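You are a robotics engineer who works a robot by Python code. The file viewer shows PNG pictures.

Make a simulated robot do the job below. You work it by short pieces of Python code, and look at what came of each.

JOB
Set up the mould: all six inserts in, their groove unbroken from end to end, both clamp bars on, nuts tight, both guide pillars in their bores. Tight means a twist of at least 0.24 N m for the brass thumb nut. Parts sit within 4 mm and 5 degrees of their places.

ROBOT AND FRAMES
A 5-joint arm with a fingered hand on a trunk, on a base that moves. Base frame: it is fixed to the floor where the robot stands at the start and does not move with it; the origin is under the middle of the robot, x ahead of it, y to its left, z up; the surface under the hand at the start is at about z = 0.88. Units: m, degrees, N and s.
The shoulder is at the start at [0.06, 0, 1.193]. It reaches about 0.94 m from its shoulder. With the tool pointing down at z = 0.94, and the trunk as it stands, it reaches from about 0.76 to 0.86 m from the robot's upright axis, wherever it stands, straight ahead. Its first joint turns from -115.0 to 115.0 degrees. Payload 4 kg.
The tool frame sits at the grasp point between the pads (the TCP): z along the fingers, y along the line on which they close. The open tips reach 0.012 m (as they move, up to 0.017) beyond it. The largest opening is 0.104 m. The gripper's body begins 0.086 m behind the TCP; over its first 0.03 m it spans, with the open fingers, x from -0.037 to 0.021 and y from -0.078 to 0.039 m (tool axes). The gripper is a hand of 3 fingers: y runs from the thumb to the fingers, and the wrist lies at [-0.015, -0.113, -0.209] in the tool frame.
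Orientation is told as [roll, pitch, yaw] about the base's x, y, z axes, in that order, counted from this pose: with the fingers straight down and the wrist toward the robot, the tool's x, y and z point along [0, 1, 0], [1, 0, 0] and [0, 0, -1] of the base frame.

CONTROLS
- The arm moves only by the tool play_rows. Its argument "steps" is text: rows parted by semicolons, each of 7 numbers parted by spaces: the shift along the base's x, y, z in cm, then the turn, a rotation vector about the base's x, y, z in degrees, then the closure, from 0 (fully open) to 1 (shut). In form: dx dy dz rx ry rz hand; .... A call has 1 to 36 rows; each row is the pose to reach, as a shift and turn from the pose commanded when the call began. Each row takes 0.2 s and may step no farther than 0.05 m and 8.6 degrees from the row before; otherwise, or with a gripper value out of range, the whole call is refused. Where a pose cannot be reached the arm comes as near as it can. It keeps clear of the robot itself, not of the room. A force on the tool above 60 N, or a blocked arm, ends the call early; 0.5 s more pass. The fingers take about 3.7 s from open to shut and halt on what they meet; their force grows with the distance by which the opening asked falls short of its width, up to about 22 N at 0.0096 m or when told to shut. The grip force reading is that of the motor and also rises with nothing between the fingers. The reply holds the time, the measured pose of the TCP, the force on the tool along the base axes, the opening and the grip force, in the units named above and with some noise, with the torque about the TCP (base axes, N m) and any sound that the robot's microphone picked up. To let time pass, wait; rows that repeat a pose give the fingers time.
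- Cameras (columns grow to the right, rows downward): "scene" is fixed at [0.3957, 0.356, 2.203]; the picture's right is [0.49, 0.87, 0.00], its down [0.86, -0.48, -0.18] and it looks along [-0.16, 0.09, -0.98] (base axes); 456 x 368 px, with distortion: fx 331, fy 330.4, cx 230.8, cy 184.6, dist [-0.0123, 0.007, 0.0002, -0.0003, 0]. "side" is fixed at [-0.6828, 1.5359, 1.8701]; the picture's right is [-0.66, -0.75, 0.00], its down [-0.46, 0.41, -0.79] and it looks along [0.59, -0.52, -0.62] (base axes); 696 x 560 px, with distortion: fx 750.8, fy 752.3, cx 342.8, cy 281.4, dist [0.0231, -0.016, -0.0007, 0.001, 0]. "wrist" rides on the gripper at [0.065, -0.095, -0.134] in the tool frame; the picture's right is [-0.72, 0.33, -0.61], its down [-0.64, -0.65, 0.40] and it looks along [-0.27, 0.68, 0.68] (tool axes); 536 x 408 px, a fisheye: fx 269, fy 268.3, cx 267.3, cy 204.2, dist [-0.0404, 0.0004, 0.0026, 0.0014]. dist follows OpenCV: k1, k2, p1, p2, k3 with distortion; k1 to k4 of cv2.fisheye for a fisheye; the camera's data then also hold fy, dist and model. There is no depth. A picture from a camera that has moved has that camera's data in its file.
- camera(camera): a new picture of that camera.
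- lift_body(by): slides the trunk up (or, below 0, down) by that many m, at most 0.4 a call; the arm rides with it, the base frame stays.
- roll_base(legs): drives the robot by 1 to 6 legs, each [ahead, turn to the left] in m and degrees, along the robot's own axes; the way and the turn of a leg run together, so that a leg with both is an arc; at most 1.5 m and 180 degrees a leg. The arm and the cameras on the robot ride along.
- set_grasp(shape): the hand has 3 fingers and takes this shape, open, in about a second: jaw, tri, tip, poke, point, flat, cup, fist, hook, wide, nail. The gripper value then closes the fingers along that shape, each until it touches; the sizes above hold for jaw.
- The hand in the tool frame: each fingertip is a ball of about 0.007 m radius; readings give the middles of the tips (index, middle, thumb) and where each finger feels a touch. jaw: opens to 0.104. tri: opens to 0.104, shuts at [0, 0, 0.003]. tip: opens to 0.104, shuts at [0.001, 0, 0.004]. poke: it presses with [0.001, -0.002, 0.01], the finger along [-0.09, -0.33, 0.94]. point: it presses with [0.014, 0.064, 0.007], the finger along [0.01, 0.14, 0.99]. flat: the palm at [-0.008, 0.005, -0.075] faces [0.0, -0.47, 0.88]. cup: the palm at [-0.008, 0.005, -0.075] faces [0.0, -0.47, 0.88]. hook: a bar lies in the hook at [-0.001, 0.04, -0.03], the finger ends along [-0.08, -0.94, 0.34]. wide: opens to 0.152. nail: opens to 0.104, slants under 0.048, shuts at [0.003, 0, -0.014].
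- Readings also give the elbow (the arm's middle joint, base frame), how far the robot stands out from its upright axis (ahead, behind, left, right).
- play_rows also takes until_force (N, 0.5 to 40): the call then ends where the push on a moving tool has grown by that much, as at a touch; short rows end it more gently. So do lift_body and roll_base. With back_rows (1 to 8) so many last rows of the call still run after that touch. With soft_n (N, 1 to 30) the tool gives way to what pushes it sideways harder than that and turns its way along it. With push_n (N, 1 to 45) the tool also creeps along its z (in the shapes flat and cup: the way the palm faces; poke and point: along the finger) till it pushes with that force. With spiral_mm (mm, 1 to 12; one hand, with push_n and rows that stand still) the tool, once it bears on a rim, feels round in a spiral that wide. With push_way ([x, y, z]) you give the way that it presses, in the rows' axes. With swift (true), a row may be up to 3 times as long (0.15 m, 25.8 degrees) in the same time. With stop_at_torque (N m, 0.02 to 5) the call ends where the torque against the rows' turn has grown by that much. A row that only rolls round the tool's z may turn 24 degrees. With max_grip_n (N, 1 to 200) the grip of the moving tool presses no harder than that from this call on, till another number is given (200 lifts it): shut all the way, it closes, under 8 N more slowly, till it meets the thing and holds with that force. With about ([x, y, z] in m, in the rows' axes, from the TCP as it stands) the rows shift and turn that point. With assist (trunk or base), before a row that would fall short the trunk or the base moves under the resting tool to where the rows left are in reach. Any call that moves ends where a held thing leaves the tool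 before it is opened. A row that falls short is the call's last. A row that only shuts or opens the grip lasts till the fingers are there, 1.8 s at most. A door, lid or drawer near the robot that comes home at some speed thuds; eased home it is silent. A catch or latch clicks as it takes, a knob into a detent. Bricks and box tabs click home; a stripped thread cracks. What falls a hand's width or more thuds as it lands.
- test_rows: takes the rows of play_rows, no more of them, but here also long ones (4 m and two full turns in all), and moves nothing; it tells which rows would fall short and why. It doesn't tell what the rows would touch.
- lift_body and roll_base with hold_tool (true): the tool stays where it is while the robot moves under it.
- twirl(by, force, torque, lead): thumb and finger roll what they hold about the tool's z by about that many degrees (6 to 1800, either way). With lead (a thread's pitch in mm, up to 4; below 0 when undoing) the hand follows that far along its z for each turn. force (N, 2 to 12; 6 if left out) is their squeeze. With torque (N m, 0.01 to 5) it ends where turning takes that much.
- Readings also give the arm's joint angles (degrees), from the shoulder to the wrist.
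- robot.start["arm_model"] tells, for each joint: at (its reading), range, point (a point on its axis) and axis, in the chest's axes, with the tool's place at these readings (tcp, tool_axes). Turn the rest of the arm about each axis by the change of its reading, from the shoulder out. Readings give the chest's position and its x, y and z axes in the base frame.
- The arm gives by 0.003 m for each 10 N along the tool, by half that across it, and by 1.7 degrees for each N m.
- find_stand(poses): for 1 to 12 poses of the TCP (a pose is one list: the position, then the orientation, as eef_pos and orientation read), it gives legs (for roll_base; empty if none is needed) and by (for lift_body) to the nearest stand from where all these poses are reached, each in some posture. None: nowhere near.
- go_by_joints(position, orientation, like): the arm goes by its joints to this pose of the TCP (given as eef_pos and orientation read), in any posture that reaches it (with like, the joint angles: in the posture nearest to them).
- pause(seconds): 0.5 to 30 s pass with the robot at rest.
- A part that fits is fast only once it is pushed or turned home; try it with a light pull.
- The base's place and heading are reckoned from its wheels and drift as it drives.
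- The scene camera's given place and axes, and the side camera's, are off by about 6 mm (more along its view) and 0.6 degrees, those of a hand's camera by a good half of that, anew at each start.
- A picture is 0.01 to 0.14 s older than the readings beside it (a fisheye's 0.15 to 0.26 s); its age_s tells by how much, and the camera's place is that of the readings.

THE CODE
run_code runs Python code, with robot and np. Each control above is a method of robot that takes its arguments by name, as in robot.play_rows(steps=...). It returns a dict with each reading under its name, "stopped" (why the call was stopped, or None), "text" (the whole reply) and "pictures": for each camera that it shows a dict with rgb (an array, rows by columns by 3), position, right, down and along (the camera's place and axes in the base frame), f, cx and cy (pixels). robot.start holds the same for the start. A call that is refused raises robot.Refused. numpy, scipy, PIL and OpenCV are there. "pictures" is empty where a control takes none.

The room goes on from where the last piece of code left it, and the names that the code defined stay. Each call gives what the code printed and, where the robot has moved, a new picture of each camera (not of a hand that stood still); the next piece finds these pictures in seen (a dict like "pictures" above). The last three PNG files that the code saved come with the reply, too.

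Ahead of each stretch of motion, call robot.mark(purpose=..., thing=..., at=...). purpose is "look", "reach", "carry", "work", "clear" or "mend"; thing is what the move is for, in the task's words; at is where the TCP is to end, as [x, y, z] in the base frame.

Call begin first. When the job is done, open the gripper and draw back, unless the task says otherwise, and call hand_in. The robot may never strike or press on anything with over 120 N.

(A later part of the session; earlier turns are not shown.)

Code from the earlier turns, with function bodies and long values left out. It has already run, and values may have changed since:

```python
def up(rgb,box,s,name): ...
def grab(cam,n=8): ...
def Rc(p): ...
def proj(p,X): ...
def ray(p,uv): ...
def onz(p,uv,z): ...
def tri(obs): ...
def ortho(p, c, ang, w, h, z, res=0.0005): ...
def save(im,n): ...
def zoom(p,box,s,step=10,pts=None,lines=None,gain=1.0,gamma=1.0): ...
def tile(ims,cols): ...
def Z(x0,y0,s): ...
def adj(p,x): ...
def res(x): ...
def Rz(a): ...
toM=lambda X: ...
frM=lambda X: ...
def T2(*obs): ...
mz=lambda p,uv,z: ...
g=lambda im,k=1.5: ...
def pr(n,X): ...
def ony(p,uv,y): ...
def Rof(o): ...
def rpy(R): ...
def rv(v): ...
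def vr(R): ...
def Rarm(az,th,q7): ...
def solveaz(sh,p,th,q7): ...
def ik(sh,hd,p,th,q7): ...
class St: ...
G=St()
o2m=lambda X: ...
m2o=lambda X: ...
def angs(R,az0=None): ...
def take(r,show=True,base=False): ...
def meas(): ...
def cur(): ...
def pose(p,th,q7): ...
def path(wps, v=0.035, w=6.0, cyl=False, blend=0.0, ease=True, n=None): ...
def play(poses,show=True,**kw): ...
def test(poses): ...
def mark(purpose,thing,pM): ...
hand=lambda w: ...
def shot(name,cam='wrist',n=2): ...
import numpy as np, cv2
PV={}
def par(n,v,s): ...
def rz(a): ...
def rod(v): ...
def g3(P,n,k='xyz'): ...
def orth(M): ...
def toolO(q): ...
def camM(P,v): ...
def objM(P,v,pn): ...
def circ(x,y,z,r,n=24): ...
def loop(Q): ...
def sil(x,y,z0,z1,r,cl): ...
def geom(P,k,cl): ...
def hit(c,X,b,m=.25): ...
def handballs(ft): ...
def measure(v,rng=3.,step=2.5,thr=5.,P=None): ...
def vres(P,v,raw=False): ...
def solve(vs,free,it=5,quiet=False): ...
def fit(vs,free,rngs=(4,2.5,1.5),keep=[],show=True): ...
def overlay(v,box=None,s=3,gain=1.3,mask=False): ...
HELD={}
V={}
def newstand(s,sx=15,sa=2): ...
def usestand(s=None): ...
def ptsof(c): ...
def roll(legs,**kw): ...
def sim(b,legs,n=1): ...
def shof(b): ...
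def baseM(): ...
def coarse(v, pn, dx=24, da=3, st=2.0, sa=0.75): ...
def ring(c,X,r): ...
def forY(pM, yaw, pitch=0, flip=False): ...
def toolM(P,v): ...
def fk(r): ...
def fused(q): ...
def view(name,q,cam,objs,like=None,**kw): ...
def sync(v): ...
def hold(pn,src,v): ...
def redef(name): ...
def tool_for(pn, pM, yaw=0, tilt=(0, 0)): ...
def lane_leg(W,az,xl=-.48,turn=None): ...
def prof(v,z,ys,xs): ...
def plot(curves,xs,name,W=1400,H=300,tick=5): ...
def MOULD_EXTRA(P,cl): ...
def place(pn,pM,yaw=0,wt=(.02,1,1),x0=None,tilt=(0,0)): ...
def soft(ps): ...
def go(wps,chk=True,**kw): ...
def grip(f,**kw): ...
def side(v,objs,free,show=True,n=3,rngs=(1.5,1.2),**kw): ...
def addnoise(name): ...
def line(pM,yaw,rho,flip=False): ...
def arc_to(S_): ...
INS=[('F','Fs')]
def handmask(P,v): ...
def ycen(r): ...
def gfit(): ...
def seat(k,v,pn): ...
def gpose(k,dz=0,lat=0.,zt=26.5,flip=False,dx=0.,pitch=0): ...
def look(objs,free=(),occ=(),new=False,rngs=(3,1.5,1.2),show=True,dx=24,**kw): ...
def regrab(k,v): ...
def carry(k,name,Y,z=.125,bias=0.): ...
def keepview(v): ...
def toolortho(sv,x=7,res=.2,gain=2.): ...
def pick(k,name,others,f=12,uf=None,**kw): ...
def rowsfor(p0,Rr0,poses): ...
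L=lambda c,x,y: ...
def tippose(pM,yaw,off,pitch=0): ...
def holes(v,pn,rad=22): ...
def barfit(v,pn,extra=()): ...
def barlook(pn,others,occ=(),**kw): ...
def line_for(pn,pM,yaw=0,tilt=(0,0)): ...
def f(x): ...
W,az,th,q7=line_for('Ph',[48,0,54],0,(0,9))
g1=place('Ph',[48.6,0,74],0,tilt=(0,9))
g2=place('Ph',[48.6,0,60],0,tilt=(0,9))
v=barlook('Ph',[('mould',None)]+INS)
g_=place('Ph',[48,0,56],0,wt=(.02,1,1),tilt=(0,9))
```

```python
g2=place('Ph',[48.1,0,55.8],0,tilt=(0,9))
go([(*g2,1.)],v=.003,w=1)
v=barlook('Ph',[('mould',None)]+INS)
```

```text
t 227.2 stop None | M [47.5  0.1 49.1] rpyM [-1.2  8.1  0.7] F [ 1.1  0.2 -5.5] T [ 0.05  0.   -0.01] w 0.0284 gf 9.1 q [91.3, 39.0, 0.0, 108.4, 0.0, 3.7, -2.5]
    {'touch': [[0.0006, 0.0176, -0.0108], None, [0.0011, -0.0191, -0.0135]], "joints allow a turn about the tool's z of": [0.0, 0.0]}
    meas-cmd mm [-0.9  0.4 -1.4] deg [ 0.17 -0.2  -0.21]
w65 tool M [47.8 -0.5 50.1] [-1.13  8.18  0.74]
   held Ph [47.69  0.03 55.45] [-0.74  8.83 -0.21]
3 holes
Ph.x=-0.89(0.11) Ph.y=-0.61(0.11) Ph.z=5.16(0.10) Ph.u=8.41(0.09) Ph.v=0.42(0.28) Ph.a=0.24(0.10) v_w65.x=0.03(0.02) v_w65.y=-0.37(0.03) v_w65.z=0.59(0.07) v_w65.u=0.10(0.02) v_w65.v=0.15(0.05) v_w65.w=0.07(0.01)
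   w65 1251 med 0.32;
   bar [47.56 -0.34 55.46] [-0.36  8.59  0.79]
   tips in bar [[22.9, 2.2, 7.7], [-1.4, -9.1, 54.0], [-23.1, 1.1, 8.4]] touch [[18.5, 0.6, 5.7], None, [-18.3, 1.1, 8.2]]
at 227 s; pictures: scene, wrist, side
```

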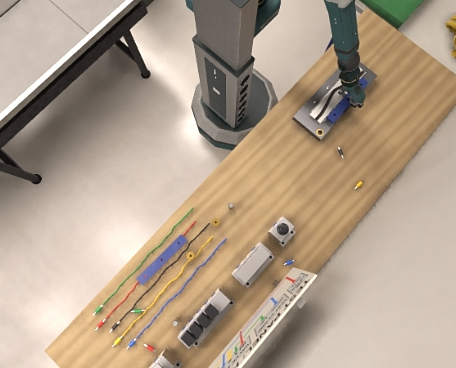

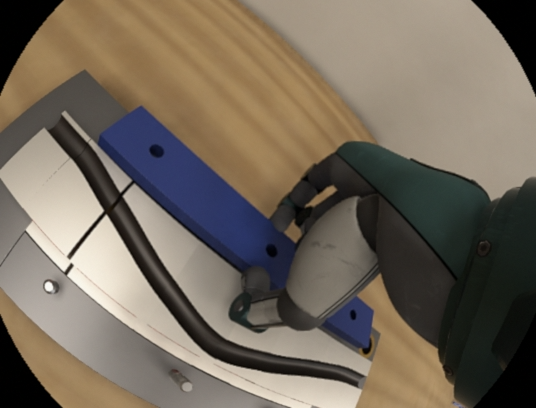

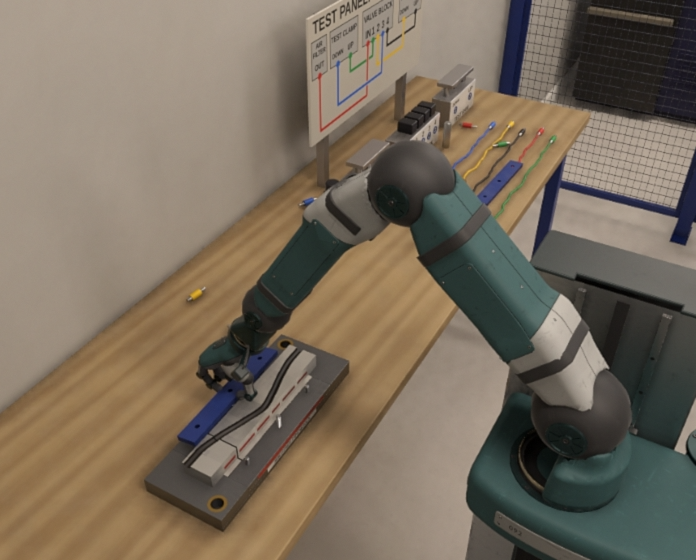

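```python
r=robot.camera(camera='wrist');print({k:r[k] for k in r if k not in('pictures',)})
v=barlook('Ph',[('mould',None)]+INS);save(overlay(v,s=2.4),'a.png')
print([(r['time'],r['force']) for r in G.log[-14:]])
```

```text
{'stopped': None, 'text': 'taken', 'taken': ''}
w66 tool M [47.7 -0.5 50.2] [-1.09  8.22  0.76]
   held Ph [47.55 -0.34 55.47] [-0.42  8.59  0.81]
3 holes
Ph.x=-0.88(0.11) Ph.y=-0.60(0.11) Ph.z=5.16(0.10) Ph.u=8.40(0.09) Ph.v=0.44(0.28) Ph.a=0.24(0.09) v_w66.x=0.01(0.02) v_w66.y=-0.37(0.03) v_w66.z=0.60(0.07) v_w66.u=0.10(0.02) v_w66.v=0.15(0.05) v_w66.w=0.07(0.01)
   w66 1251 med 0.32;
   bar [47.55 -0.34 55.46] [-0.36  8.62  0.79]
   tips in bar [[22.9, 2.2, 7.7], [-1.4, -9.1, 54.0], [-23.1, 1.1, 8.4]] touch [[18.4, 0.6, 5.7], None, [-18.3, 1.1, 8.2]]
[(196.3, [-0.5, 0.3, -0.2]), (197.2, [-0.4, -0.1, 0.0]), (200.8, [0.5, 0.5, 0.5]), (202.3, [0.5, 0.0, -0.4]), (205.1, [0.0, 0.2, 1.2]), (207.2, [-0.6, -1.1, 4.5]), (208.6, [-0.5, -0.4, -6.9]), (210.6, [0.9, 0.2, -6.2]), (212.4, [0.8, 0.1, -6.1]), (214.9, [-0.2, -0.5, -6.9]), (220.5, [0.2, -0.1, -5.5]), (223.1, [1.0, 0.9, -6.4]), (225.7, [-0.2, 0.5, -6.6]), (227.2, [1.0, 0.6, -5.5])]
at 227 s; pictures: a.png
```

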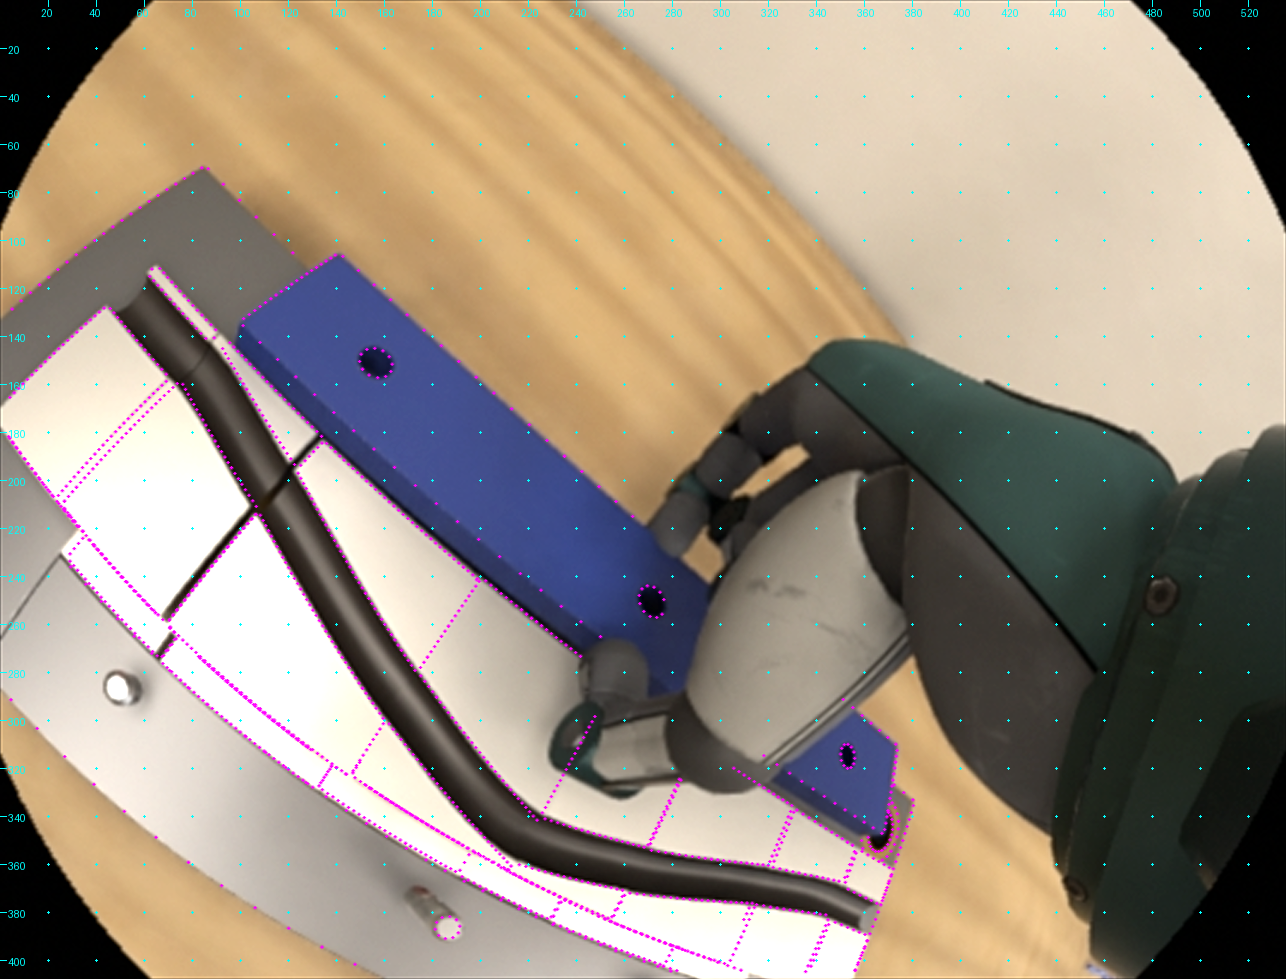

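```python
take(robot.pause(seconds=1.0))
v=barlook('Ph',[('mould',None)]+INS)
```

```text
t 228.2 stop None | M [47.9  0.2 50.5] rpyM [-1.1  8.1  0.8] F [ 0.6  0.1 -0.2] T [ 0.02  0.03 -0.01] w 0.0197 gf 0.1 q [91.2, 39.1, 0.0, 108.3, 0.0, 3.6, -2.4]
    {'mean force': [0.21, -0.01, -3.56]}
w67 tool M [48.  -0.1 49.5] [-1.07  8.2   0.73]
   held Ph [47.82  0.08 54.77] [-0.4   8.58  0.78]
1 holes
Ph.x=-1.27(0.33) Ph.y=-2.10(0.34) Ph.z=6.18(0.33) Ph.u=-1.60(0.27) Ph.v=-1.87(0.87) Ph.a=0.66(0.21) v_w67.x=0.04(0.02) v_w67.y=-0.53(0.03) v_w67.z=-0.73(0.07) v_w67.u=0.07(0.02) v_w67.v=0.20(0.06) v_w67.w=0.02(0.01)
   w67 1153 med 0.33;
   bar [47.68 -1.23 56.03] [-10.26   6.43   1.55]
   tips in bar [[12.8, 4.0, 10.3], [0.9, -16.8, 50.6], [-15.0, 1.7, 10.4]] touch []
at 229 s; pictures: scene, wrist, side
```

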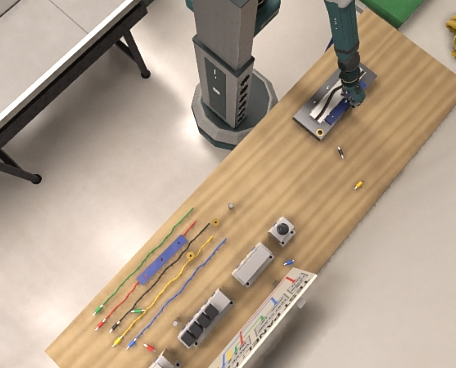

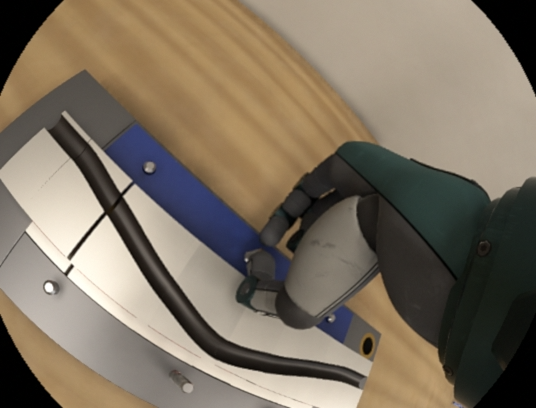

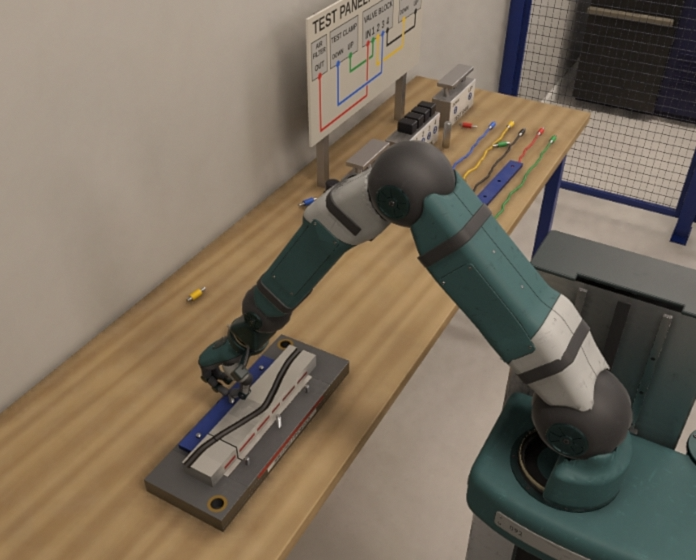

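```python
print(G.r['text'])
for c,e_,s_ in zip('xyzuva',(48,0,28,0,0,0),(2,2,3,2,2,2)): par('barR.'+c,e_,s_)
v=look([('bar','barR'),('mould',None)]+INS,['barR.*']);save(overlay(v,s=2.4),'a.png')
q=shot('sdx','side',4);save(zoom(q,(130,320,370,540),5,gain=1.5),'b.png')
```

```text
time: 228.2
eef_pos: [0.1294, 1.0849, 0.9316]
orientation: [-1.1, 8.1, 19.5]
force: [0.5, 0.3, -0.2]
mean force: [0.21, -0.01, -3.56]
ft_torque: [0.01, 0.03, -0.01]
gripper_width: 0.0197
grasp_force: 0.1
shape: nail
fingertips: [[0.0045, 0.0111, -0.0163], [-0.0097, -0.0019, -0.0591], [0.0019, -0.0166, -0.0159]]
joint angles: [91.2, 39.1, 0.0, 108.3, 0.0, 3.6, -2.4]
elbow: [-0.1589, 0.9787, 1.4341]
trunk travel left (down, up): [-0.706, 0.284]
robot x, y, heading: [-0.3686, 0.8478, 108.9]
stands out: [0.286, 0.286, 0.326, 0.61]
chest position: [-0.3705, 0.8499, 1.1923]
chest axes: [[-0.3208, 0.9472, 0.0], [-0.9472, -0.3208, 0.0003], [0.0003, 0.0001, 1.0]]
barR.x=48.85(0.19) barR.y=-0.10(0.14) barR.z=29.47(0.21) barR.u=0.02(0.16) barR.v=-1.63(0.79) barR.a=0.01(0.13) v_w68.x=-0.04(0.02) v_w68.y=-0.52(0.03) v_w68.z=-0.72(0.06) v_w68.u=0.06(0.02) v_w68.v=0.16(0.05) v_w68.w=0.03(0.01)
   w68 1238 med 0.33;
w68 tool M [47.9 -0.1 49.5] [-1.07  8.18  0.76]
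at 229 s; pictures: a.png, b.png
```

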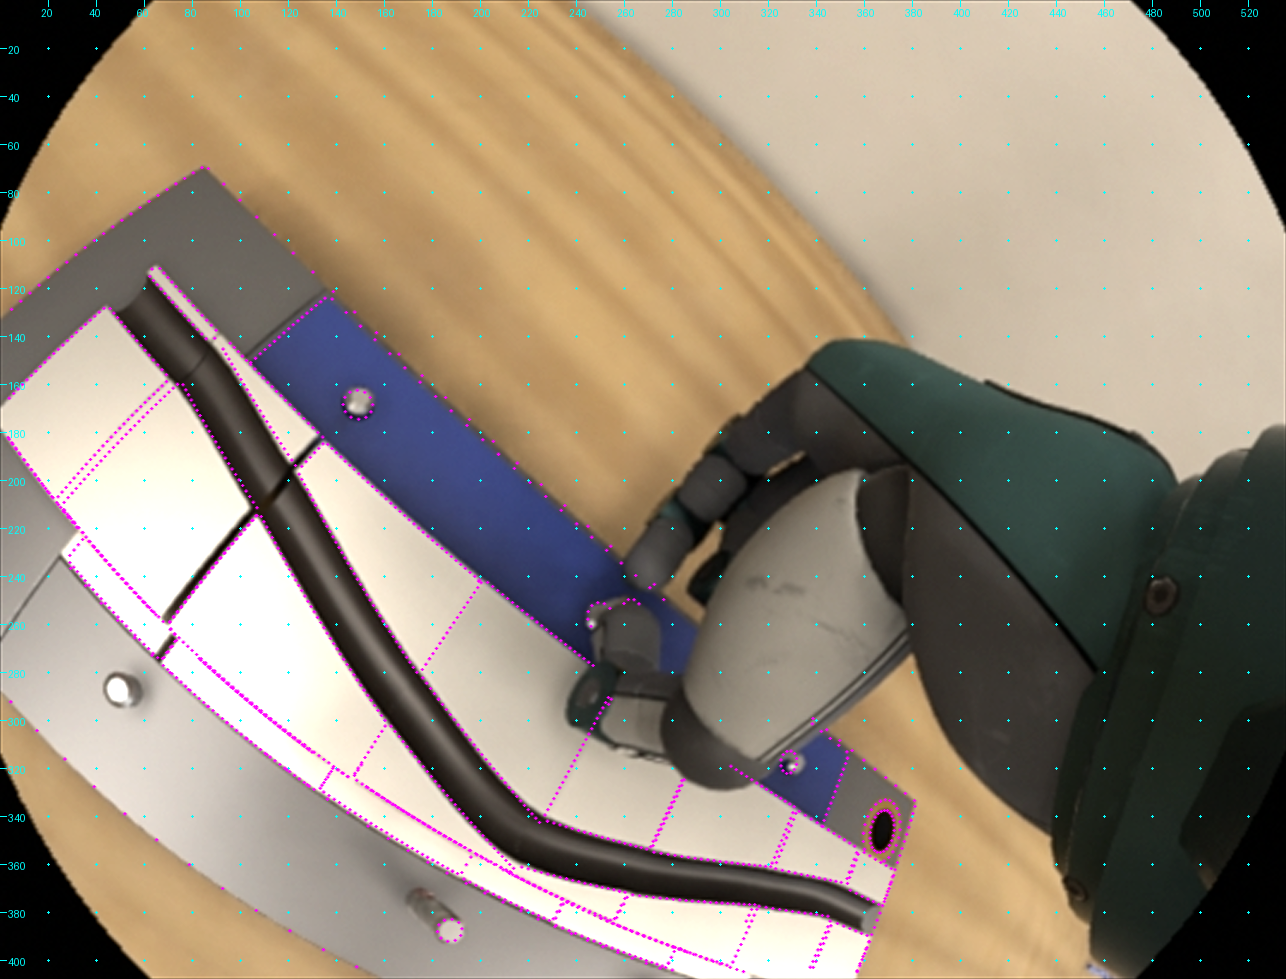

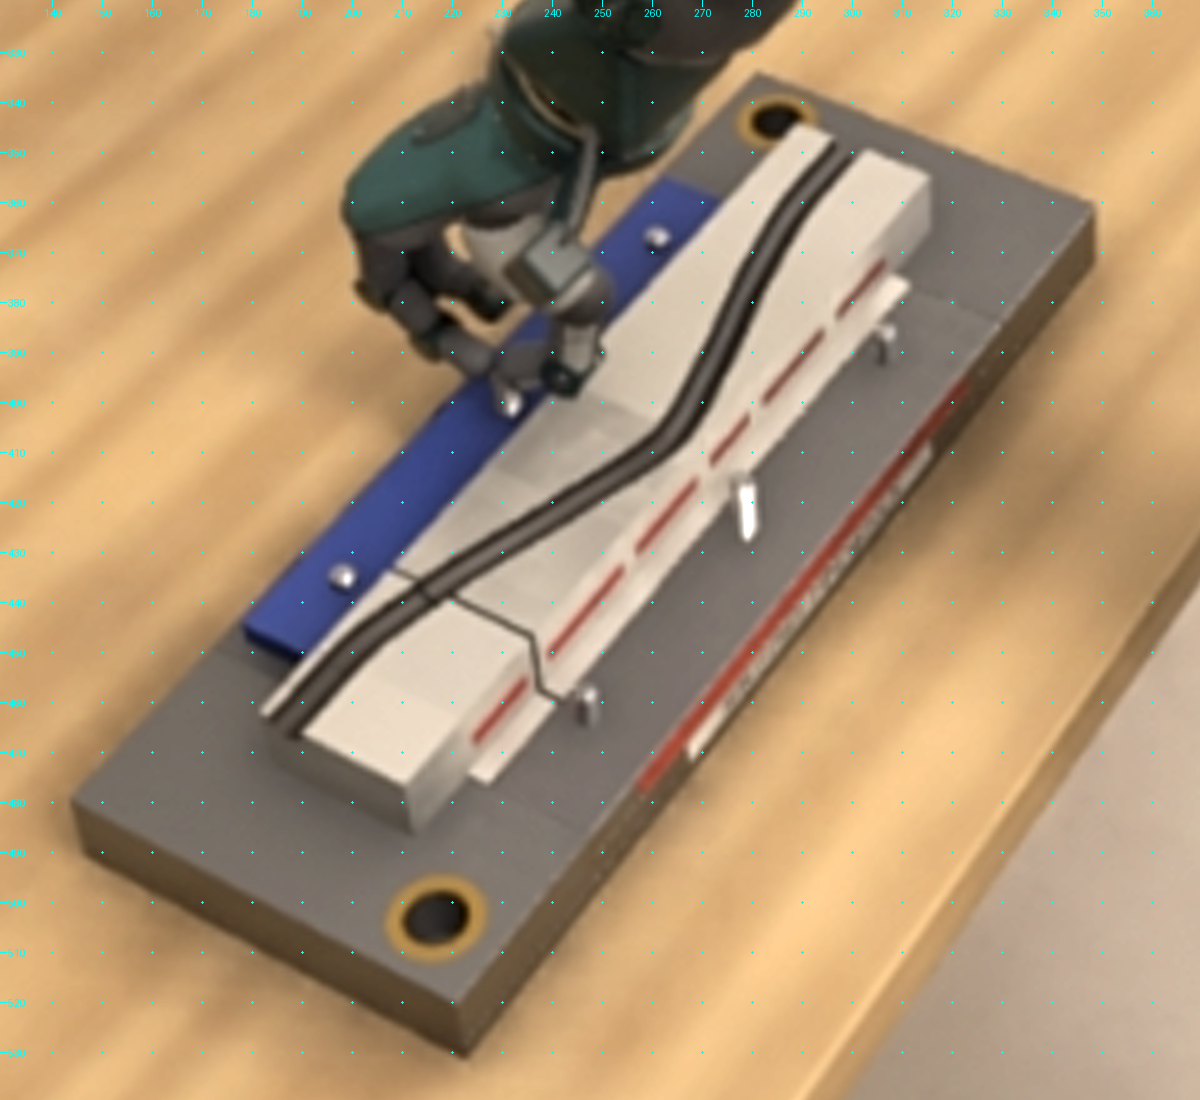

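```python
HELD.pop('Ph',None) if False else None
W,az,th,q7=line([PV['bar2.x']/1000,PV['bar2.y']/1000-.0023,0],PV['bar2.a'],0)
legs=lane_leg(W,az,xl=-.525);b=baseM();e=sim(b,legs)[-1];print(legs,e)
pf=np.array([-.078,PV['bar2.y']/1000,.105]);rel=rz(-e[2])@(pf-np.r_[e[:2],0]);p1=rz(b[2])@rel+np.r_[b[:2],0];print(p1)
mark('clear','rear clamp bar',p1)
p0,t0,q0=cur();G.h=hand(.0197)
go([(p0+[0,0,.035],t0-3,q0,hand(.036)),(m2o(p1),th,q7,hand(.046))],v=.022,w=4,blend=.03)
v=look([('bar','barR'),('mould',None)]+INS,['barR.*']);save(overlay(v,s=2.4),'a.png')
```

```text
[array([-0.9788, -0.7949])] [-0.5081 -1.0405 89.1865]
[-0.0717  0.0027  0.105 ]
t 231.3 stop None | M [-73.1   2.4 105.9] rpyM [-0.2 -0.2 -1. ] F [ 0.7  0.3 -0.1] T [0.02 0.   0.02] w 0.0438 gf 0.1 q [91.4, 17.3, 0.0, 139.0, 0.0, -13.4, -0.3]
    {"joints allow a turn about the tool's z of": [0.0, 0.0]}
    meas-cmd mm [-1.2 -0.7  0.9] deg [-0.13 -0.25  0.39]
barR.x=48.62(1.23) barR.y=-0.42(0.31) barR.z=29.39(1.05) barR.u=0.67(0.85) barR.v=-0.00(1.21) barR.a=0.84(0.97) v_w69.x=0.01(0.11) v_w69.y=-0.63(0.12) v_w69.z=0.11(0.13) v_w69.u=0.03(0.04) v_w69.v=0.02(0.08) v_w69.w=-0.04(0.03)
   w69 700 med 0.18;
w69 tool M [-73.    2.  106.1] [-0.17 -0.18 -1.15]
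at 231 s; pictures: scene, wrist, side, a.png
```

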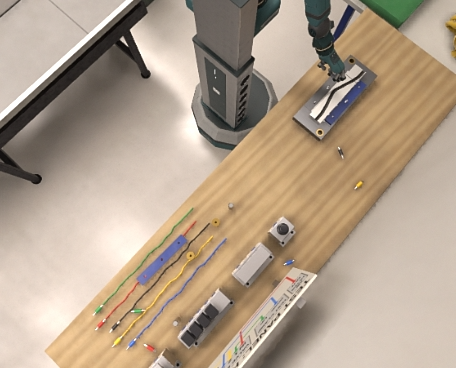

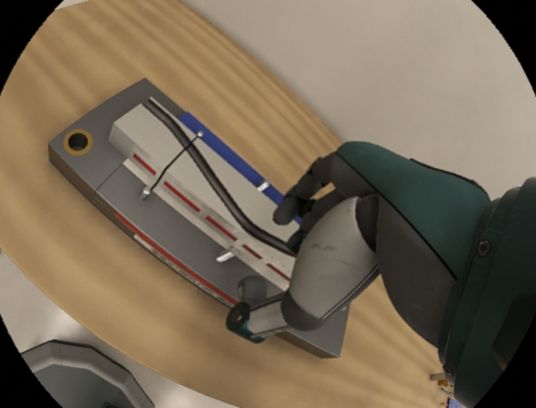

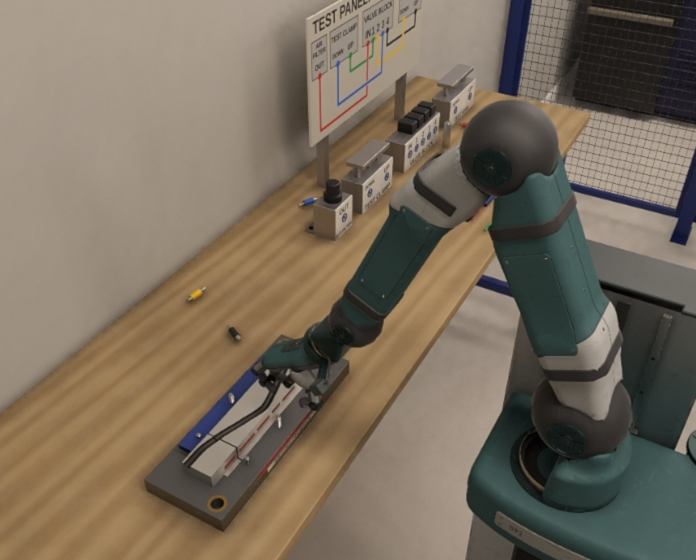

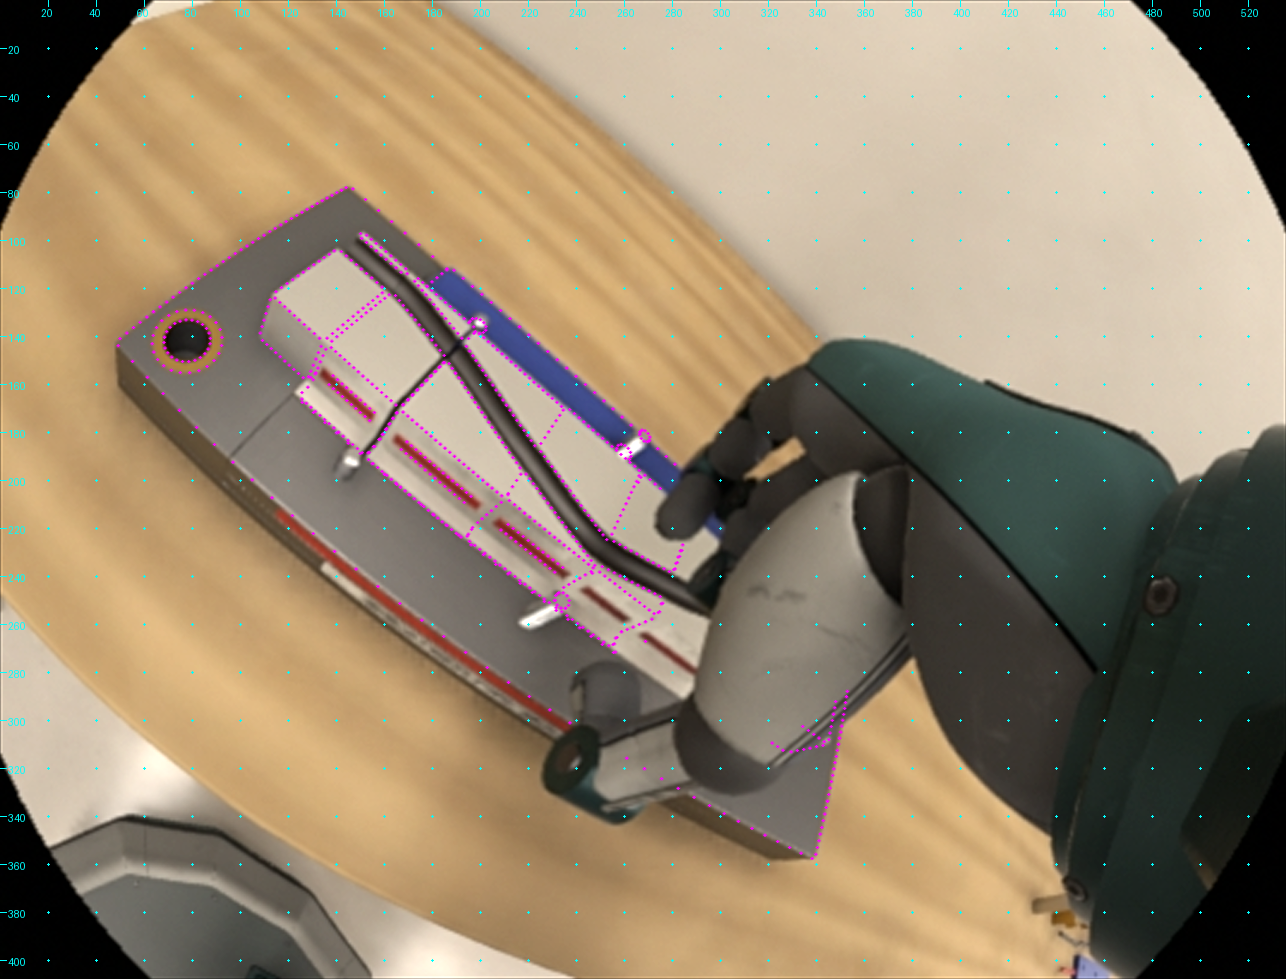

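```python
for c,e_,s_ in zip('xyzuva',(48.1,0,28.2,0,0,0),(.3,.3,1,.5,.5,.3)): par('barR.'+c,e_,s_)
mark('reach','front clamp bar',[PV['bar2.x']/1000,PV['bar2.y']/1000-.0023,-.006])
legs=lane_leg(W,az,xl=-.525);roll([[legs[0][0]*1.012,legs[0][1]]])
print(G.r['fingertips'])
for c in 'xya': par('Q0.'+c,PV['bar2.'+c],1.)
OB=[('bar','Q0'),('nut','nut1'),('nut','nut2'),('pillar','pil1'),('pillar','pil2')]
v=look(OB,['Q0.*'],new=True);save(overlay(v,s=2.4),'a.png')
g_=tippose([PV['Q0.x'],PV['Q0.y'],8],PV['Q0.a'],np.array([2.3,-.5,-14.1]));print(g_,rpy(rz(G.a)@pose(*g_)[1]))
```

```text
t 236.7 stop None | M [  -80.4 -1004.5   105.6] rpyM [-0.1  0.  -1.9] F [ 0.4 -0.  -0.1] T [-0.01  0.01  0.03] w 0.0438 gf 0.0 q [91.4, 17.3, 0.0, 138.9, 0.0, -13.3, -0.3]
    base M [-0.51  -1.064 89.21 ] shoulder M [-0.51  -1.004  0.311]
[[0.0008, 0.0306, -0.0144], [-0.0086, -0.0032, -0.0469], [0.0005, -0.0313, -0.0126]]
coarse sw70 [ 0.53 -2.   -8.    0.  ]
Q0.x=-75.48(0.31) Q0.y=-981.99(0.23) Q0.a=-2.50(0.11) sw70.x=-84.15(1.03) sw70.y=-1012.62(0.95) sw70.a=-19.26(0.17) sw70.z=0.04(0.29) v_w70.x=-0.01(0.90) v_w70.y=-0.03(0.90) v_w70.z=0.34(0.44) v_w70.u=0.06(0.08) v_w70.v=0.00(0.12) v_w70.w=-0.00(0.13)
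   w70 181 med 0.08;
w70 tool M [  -84.2 -1012.9   105.8] [-0.09 -0.11 -2.46]
(array([0.3295, 0.1225, 0.8749]), np.float64(142.92630846835795), np.float64(4.188987541096301)) [ 2.5239  0.     -2.4972]
at 237 s; pictures: scene, wrist, side, a.png
```

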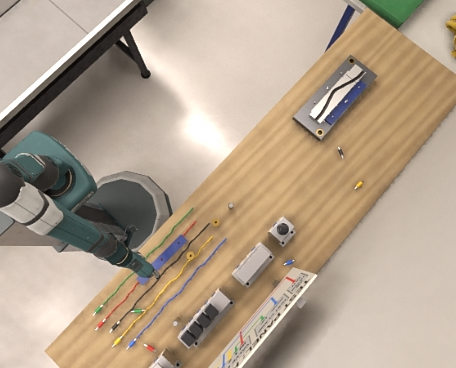

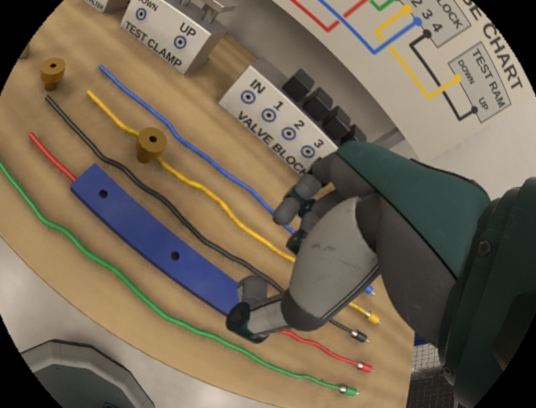

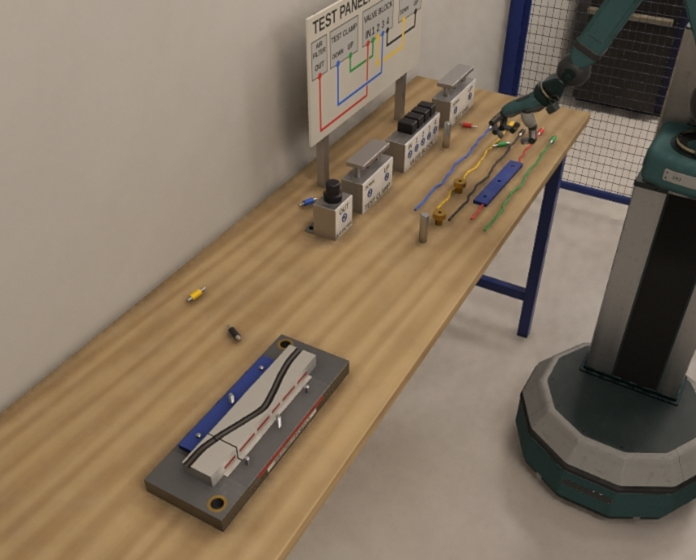

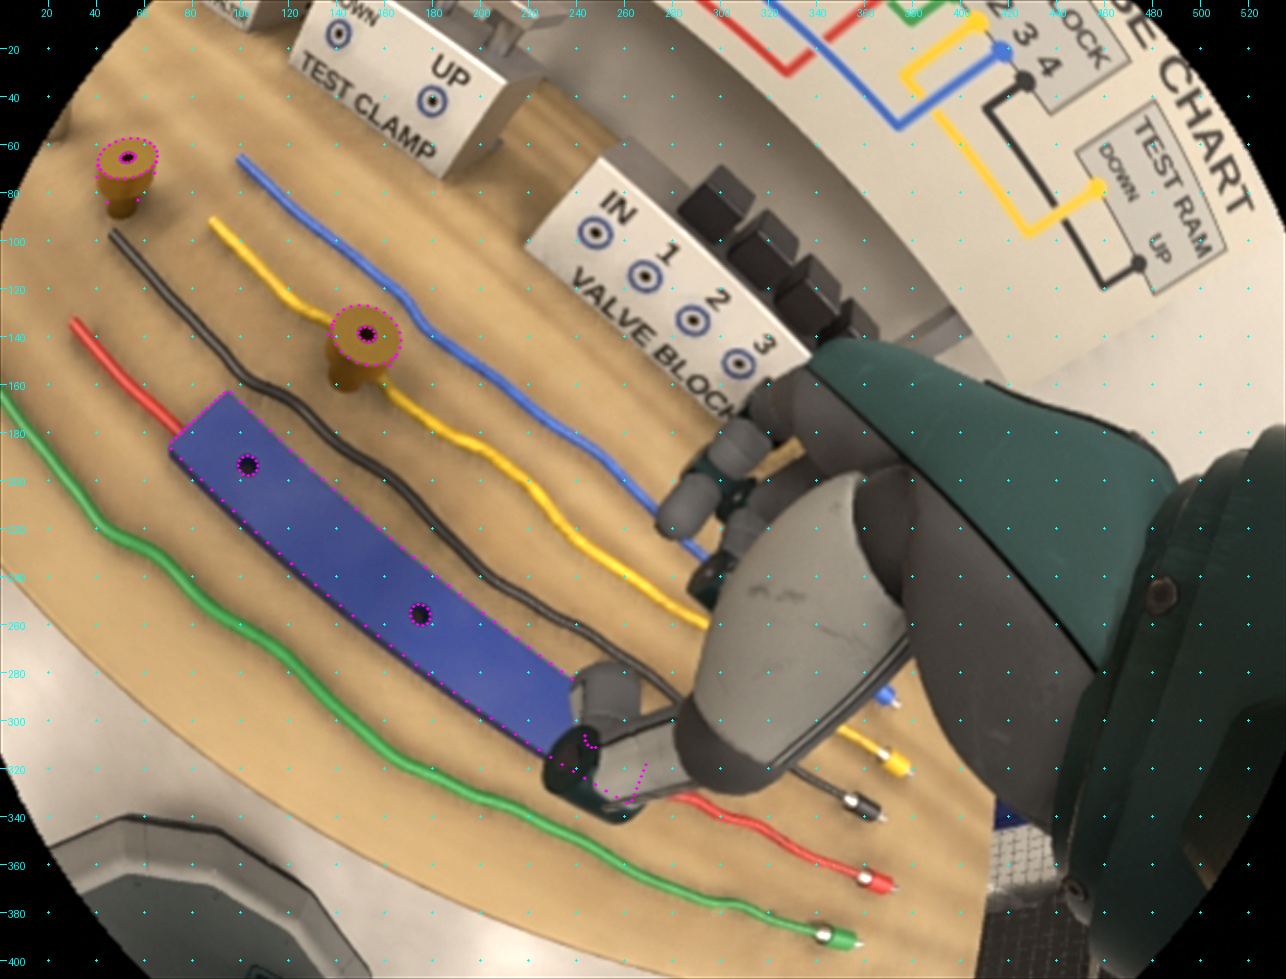

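```python
for r in G.log:
    if 199<r['time']<229: print(r['time'],round(r['eef_pos'][2]*1000-881.1,1),r['force'],r.get('mean force'),r['gripper_width'],r['grasp_force'],[r['fingertips'][i] for i in(0,2)],r.get('touch'))
OFF=np.array([2.3,-.5,-14.1])
tp=lambda z:tippose([PV['Q0.x'],PV['Q0.y'],z],PV['Q0.a'],OFF)
go([(*tp(50),hand(.046)),(*tp(20),hand(.046))],v=.02,w=4,blend=.025)
v=look(OB,['Q0.*']);save(overlay(v,s=2.4),'a.png')
p,R=toolM(PV,v);pb,Rb=objM(PV,v,'Q0');print('tips in bar',np.round((p+np.array(G.r['fingertips'])*1000@R.T-pb)@Rb,1).tolist())
```

```text
200.8 26.5 [0.5, 0.5, 0.5] None 0.0438 0.1 [[0.0013, 0.0305, -0.0141], [-0.0003, -0.0296, -0.0142]] None
202.3 4.2 [0.5, 0.0, -0.4] None 0.0438 0.1 [[0.0013, 0.0305, -0.0141], [-0.0003, -0.0296, -0.0142]] None
205.1 -7.1 [0.0, 0.2, 1.2] None 0.0451 0.1 [[0.0013, 0.0305, -0.0141], [0.0009, -0.0308, -0.015]] [None, None, [-0.0026, -0.0245, -0.0059]]
207.2 -8.3 [-0.6, -1.1, 4.5] [0.15, -0.76, 2.42] 0.0305 8.6 [[0.0025, 0.0227, -0.0143], [0.0025, -0.0242, -0.015]] [[0.0002, 0.0179, -0.0118], None, [-0.0001, -0.0199, -0.0109]]
208.6 3.8 [-0.5, -0.4, -6.9] None 0.029 8.9 [[0.0022, 0.0221, -0.0128], [0.0022, -0.0249, -0.014]] [[0.001, 0.0164, -0.0125], None, [0.0005, -0.0188, -0.0124]]
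210.6 3.8 [0.9, 0.2, -6.2] [0.27, -0.04, -6.56] 0.029 8.9 [[0.0022, 0.0221, -0.0128], [0.0022, -0.0249, -0.014]] [[0.0014, 0.0168, -0.0118], None, [0.0015, -0.0193, -0.0126]]
212.4 21.0 [0.8, 0.1, -6.1] None 0.029 8.5 [[0.0022, 0.0221, -0.0128], [0.0022, -0.0249, -0.014]] [[0.0014, 0.017, -0.0125], None, [0.0009, -0.0188, -0.0133]]
214.9 96.6 [-0.2, -0.5, -6.9] None 0.029 9.2 [[0.0022, 0.0221, -0.0128], [0.0022, -0.0249, -0.014]] [[0.0014, 0.0163, -0.0121], None, [0.0018, -0.0192, -0.0125]]
220.5 96.8 [0.2, -0.1, -5.5] None 0.029 9.1 [[0.0022, 0.0221, -0.0128], [0.0026, -0.0241, -0.0141]] [[0.0012, 0.017, -0.0118], None, [0.0006, -0.0188, -0.011]]
223.1 95.8 [1.0, 0.9, -6.4] None 0.029 8.6 [[0.0022, 0.0221, -0.0128], [0.0026, -0.0241, -0.0141]] [[0.0008, 0.0165, -0.0117], None, [0.0011, -0.0196, -0.0129]]
225.7 54.9 [-0.2, 0.5, -6.6] None 0.029 9.3 [[0.0022, 0.0221, -0.0128], [0.0026, -0.0241, -0.0141]] [[0.0009, 0.0171, -0.0117], None, [-0.0001, -0.0188, -0.0119]]
227.2 49.1 [1.0, 0.6, -5.5] None 0.0284 9.1 [[0.0022, 0.0221, -0.0128], [0.0011, -0.0239, -0.0138]] [[0.0006, 0.0176, -0.0108], None, [0.0011, -0.0191, -0.0135]]
228.2 50.5 [0.5, 0.3, -0.2] [0.21, -0.01, -3.56] 0.0197 0.1 [[0.0045, 0.0111, -0.0163], [0.0019, -0.0166, -0.0159]] None
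t 238.6 stop None | M [ -74.6 -982.5    5.4] rpyM [ 2.4  0.  -2.3] F [ 0.2 -0.6  0.5] T [ 0.02 -0.01 -0.01] w 0.0438 gf 0.2 q [87.8, 36.9, 0.0, 134.5, 0.0, -28.7, 4.0]
    {"joints allow a turn about the tool's z of": [0.0, 0.0]}
    meas-cmd mm [ 0.1  1.3 -0.4] deg [-0.12 -0.04  0.24]
Q0.x=-75.93(0.46) Q0.y=-982.09(0.42) Q0.a=-3.20(0.14) v_w71.x=-1.45(0.48) v_w71.y=0.88(0.33) v_w71.z=0.90(0.21) v_w71.u=-0.14(0.07) v_w71.v=0.01(0.12) v_w71.w=0.05(0.10)
   w71 70 med 0.2;
w71 tool M [ -75.3 -982.3    7.3] [ 2.27 -0.15 -2.2 ]
tips in bar [[31.2, 0.6, 21.8], [-2.5, -10.6, 53.8], [-30.7, -0.7, 19.8]]
at 239 s; pictures: scene, wrist, side, a.png
```

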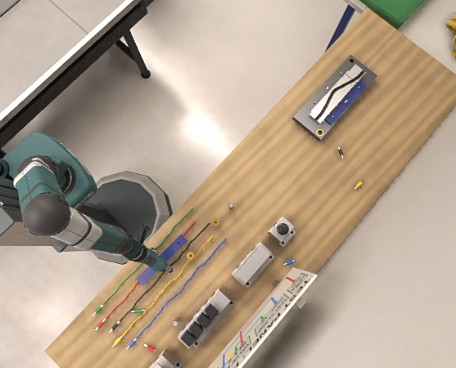

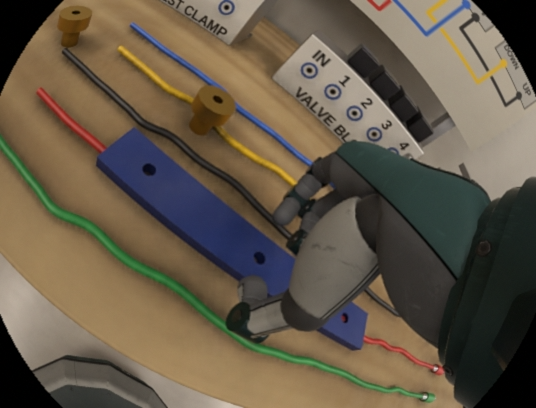

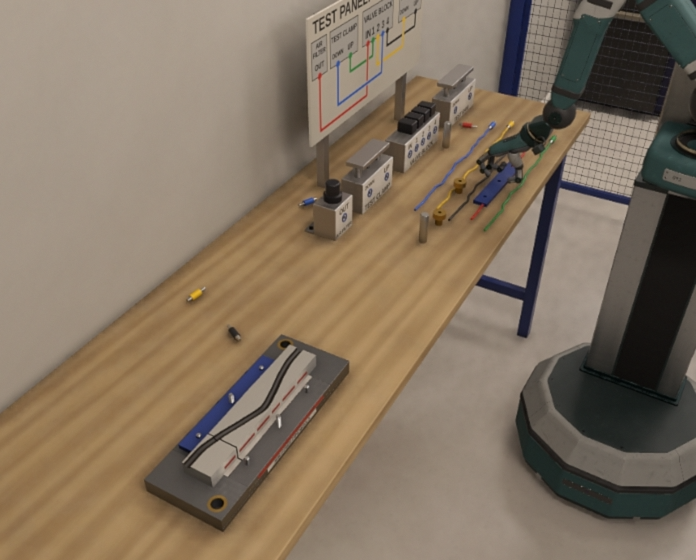

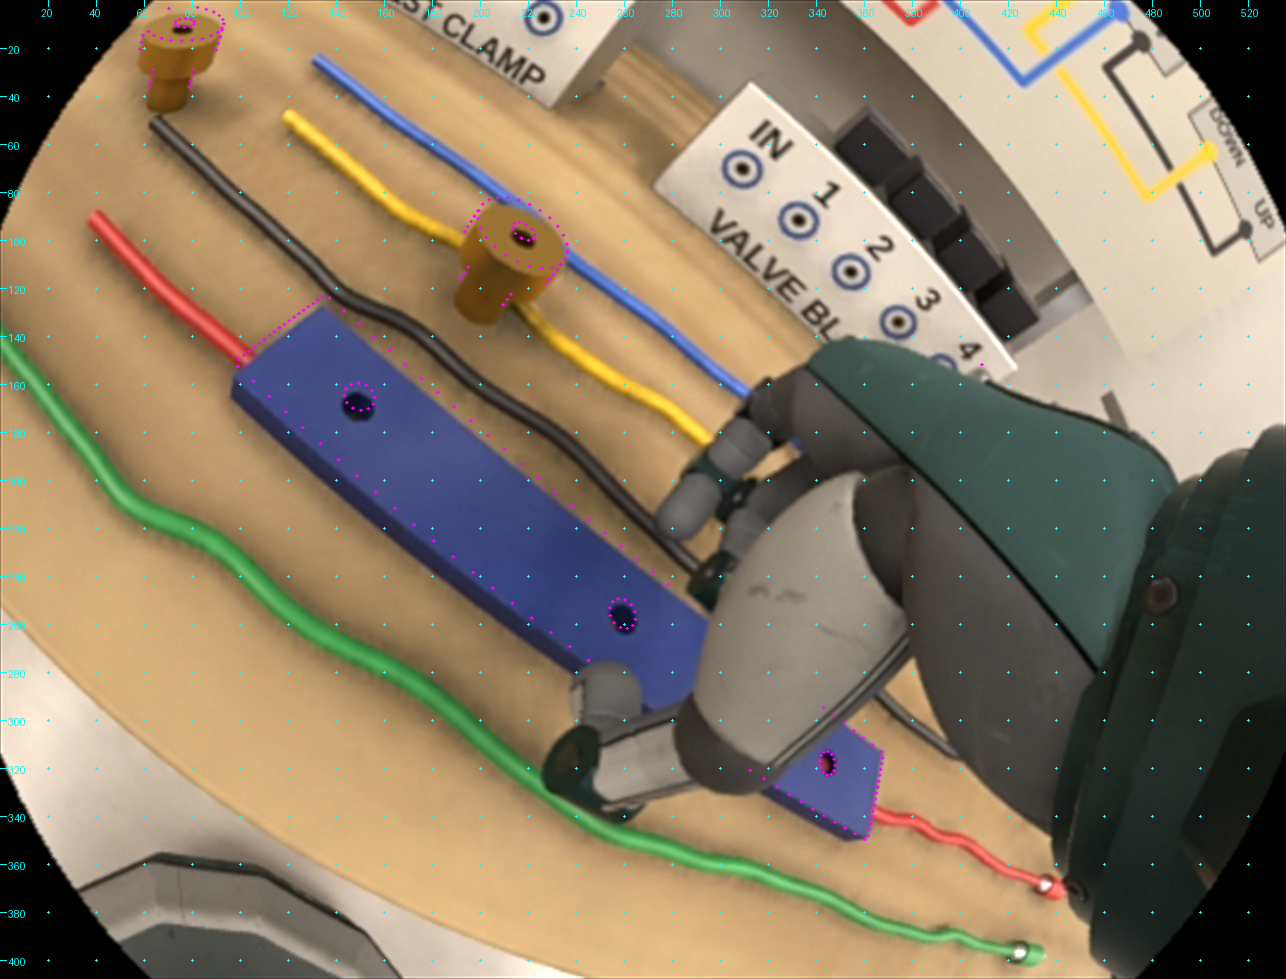

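```python
PV['Q0.x'],PV['Q0.y'],PV['Q0.a']=-75.48,-981.99,-2.5
G.cmd=(tp(20)[0],G.cmd[1])
v=look(OB,[],rngs=(6,3,1.5,1.2));fit([V['w70'],v],['Q0.*',f"v_{v['name']}.*",'v_w70.*'],(1.5,1.2));sync(v);save(overlay(v,s=2.4),'a.png')
def tipsin(v,pn):
    p,R=toolM(PV,v);pb,Rb=objM(PV,v,pn);print('tool',np.round(p,2),np.round(rpy(R),2),'tips in',pn,np.round((p+np.array(G.r['fingertips'])*1000@R.T-pb)@Rb,1).tolist())
tipsin(v,'Q0')
```

```text
v_w72.x=-0.56(0.08) v_w72.y=2.42(0.06) v_w72.z=2.46(0.09) v_w72.u=0.04(0.04) v_w72.v=0.00(0.09) v_w72.w=-0.03(0.03)
   w72 215 med 0.08;
w72 tool M [ -74.4 -980.7    8.9] [ 2.45 -0.16 -2.28]
Q0.x=-75.49(0.18) Q0.y=-982.05(0.12) Q0.a=-2.50(0.06) v_w70.x=-0.04(0.33) v_w70.y=-0.09(0.21) v_w70.z=0.35(0.34) v_w70.u=0.07(0.08) v_w70.v=-0.00(0.12) v_w70.w=0.00(0.06) v_w72.x=-0.58(0.20) v_w72.y=2.37(0.11) v_w72.z=2.48(0.09) v_w72.u=0.04(0.04) v_w72.v=-0.00(0.10) v_w72.w=-0.02(0.06)
   w70 181 med 0.08;   w72 216 med 0.08;
tool [ -74.45 -980.77    8.89] [ 2.45 -0.16 -2.27] tips in Q0 [[31.5, 1.6, 23.4], [-2.3, -9.3, 55.4], [-30.4, 1.2, 21.4]]
at 239 s; pictures: a.png
```

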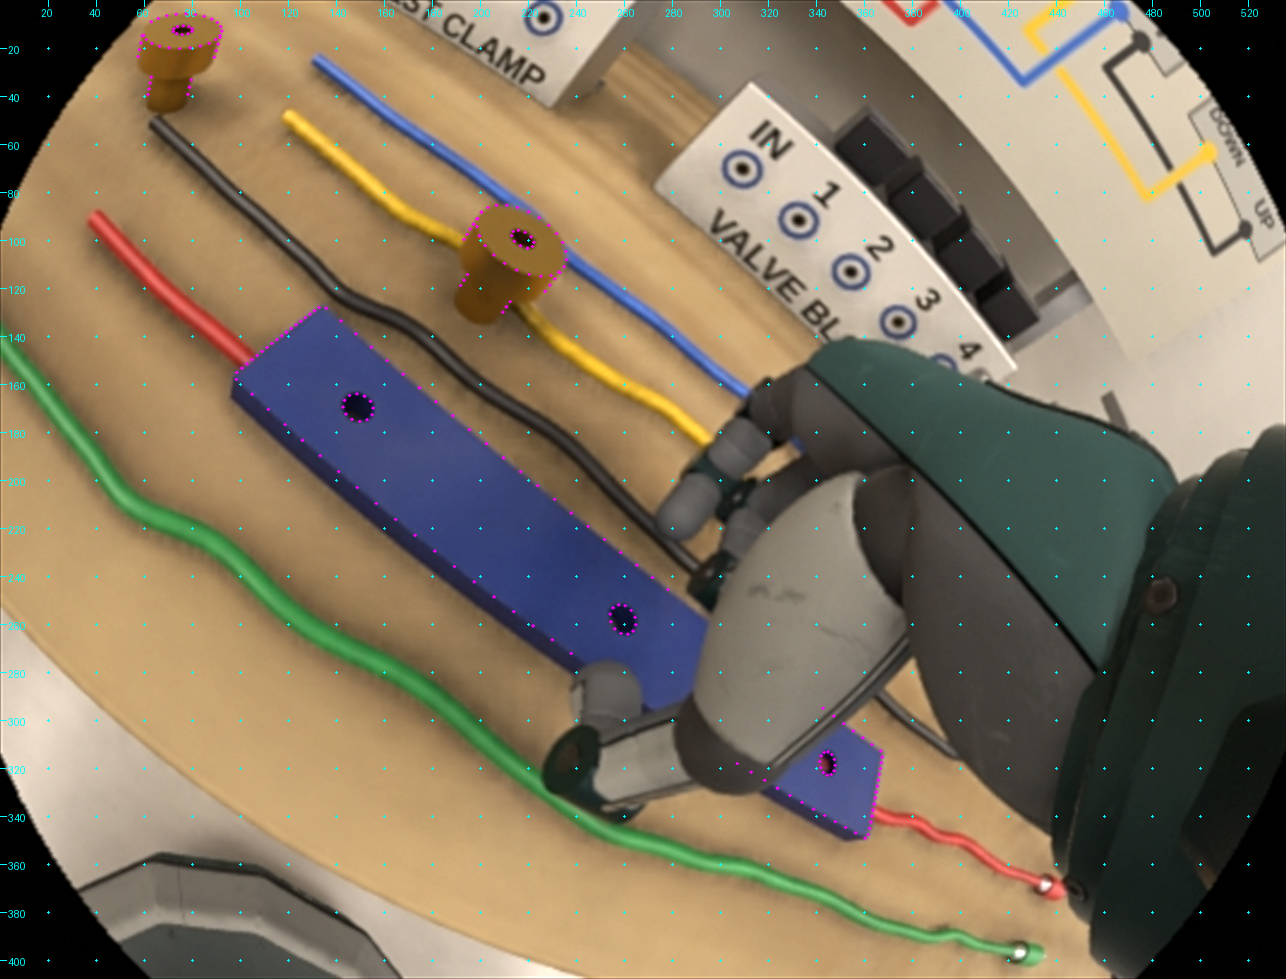

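```python
go([(*tp(14),hand(.046)),(*tp(7),hand(.046))],v=.003,w=2,blend=.002,until_force=2.5,ease=False)
v=look(OB,[],rngs=(6,3,1.5,1.2));tipsin(v,'Q0');save(overlay(v,s=2.4),'a.png')
```

```text
t 240.5 stop stopped in row 6: the force on the tool changed by as much as was asked; the commanded pose now lies on the row's line, as far along as the tool got | M [ -75.4 -987.2   -7.2] rpyM [ 2.3  0.2 -2.8] F [-0.1  0.9  1.1] T [-0.01  0.    0.02] w 0.0439 gf 0.1 q [88.3, 39.6, 0.0, 133.8, 0.0, -30.3, 4.0]
    {'touch': [[0.0049, 0.0274, -0.0064], None, [-0.0022, -0.0243, -0.0058]], "joints allow a turn about the tool's z of": [0.0, 0.0], 'stopped in row 6': "the force on the tool changed by as much as was asked; the commanded pose now lies on the row's line, as far along as the tool got"}
v_w73.x=0.01(0.08) v_w73.y=1.47(0.06) v_w73.z=0.46(0.08) v_w73.u=0.02(0.04) v_w73.v=-0.02(0.06) v_w73.w=-0.08(0.04)
   w73 204 med 0.09;
w73 tool M [ -75.1 -985.5   -7.1] [ 2.4   0.09 -2.82]
tool [ -75.09 -985.54   -7.05] [ 2.4   0.09 -2.82] tips in Q0 [[31.2, -3.4, 7.3], [-2.6, -14.0, 39.5], [-30.6, -2.8, 8.2]]
at 240 s; pictures: scene, wrist, side, a.png
```

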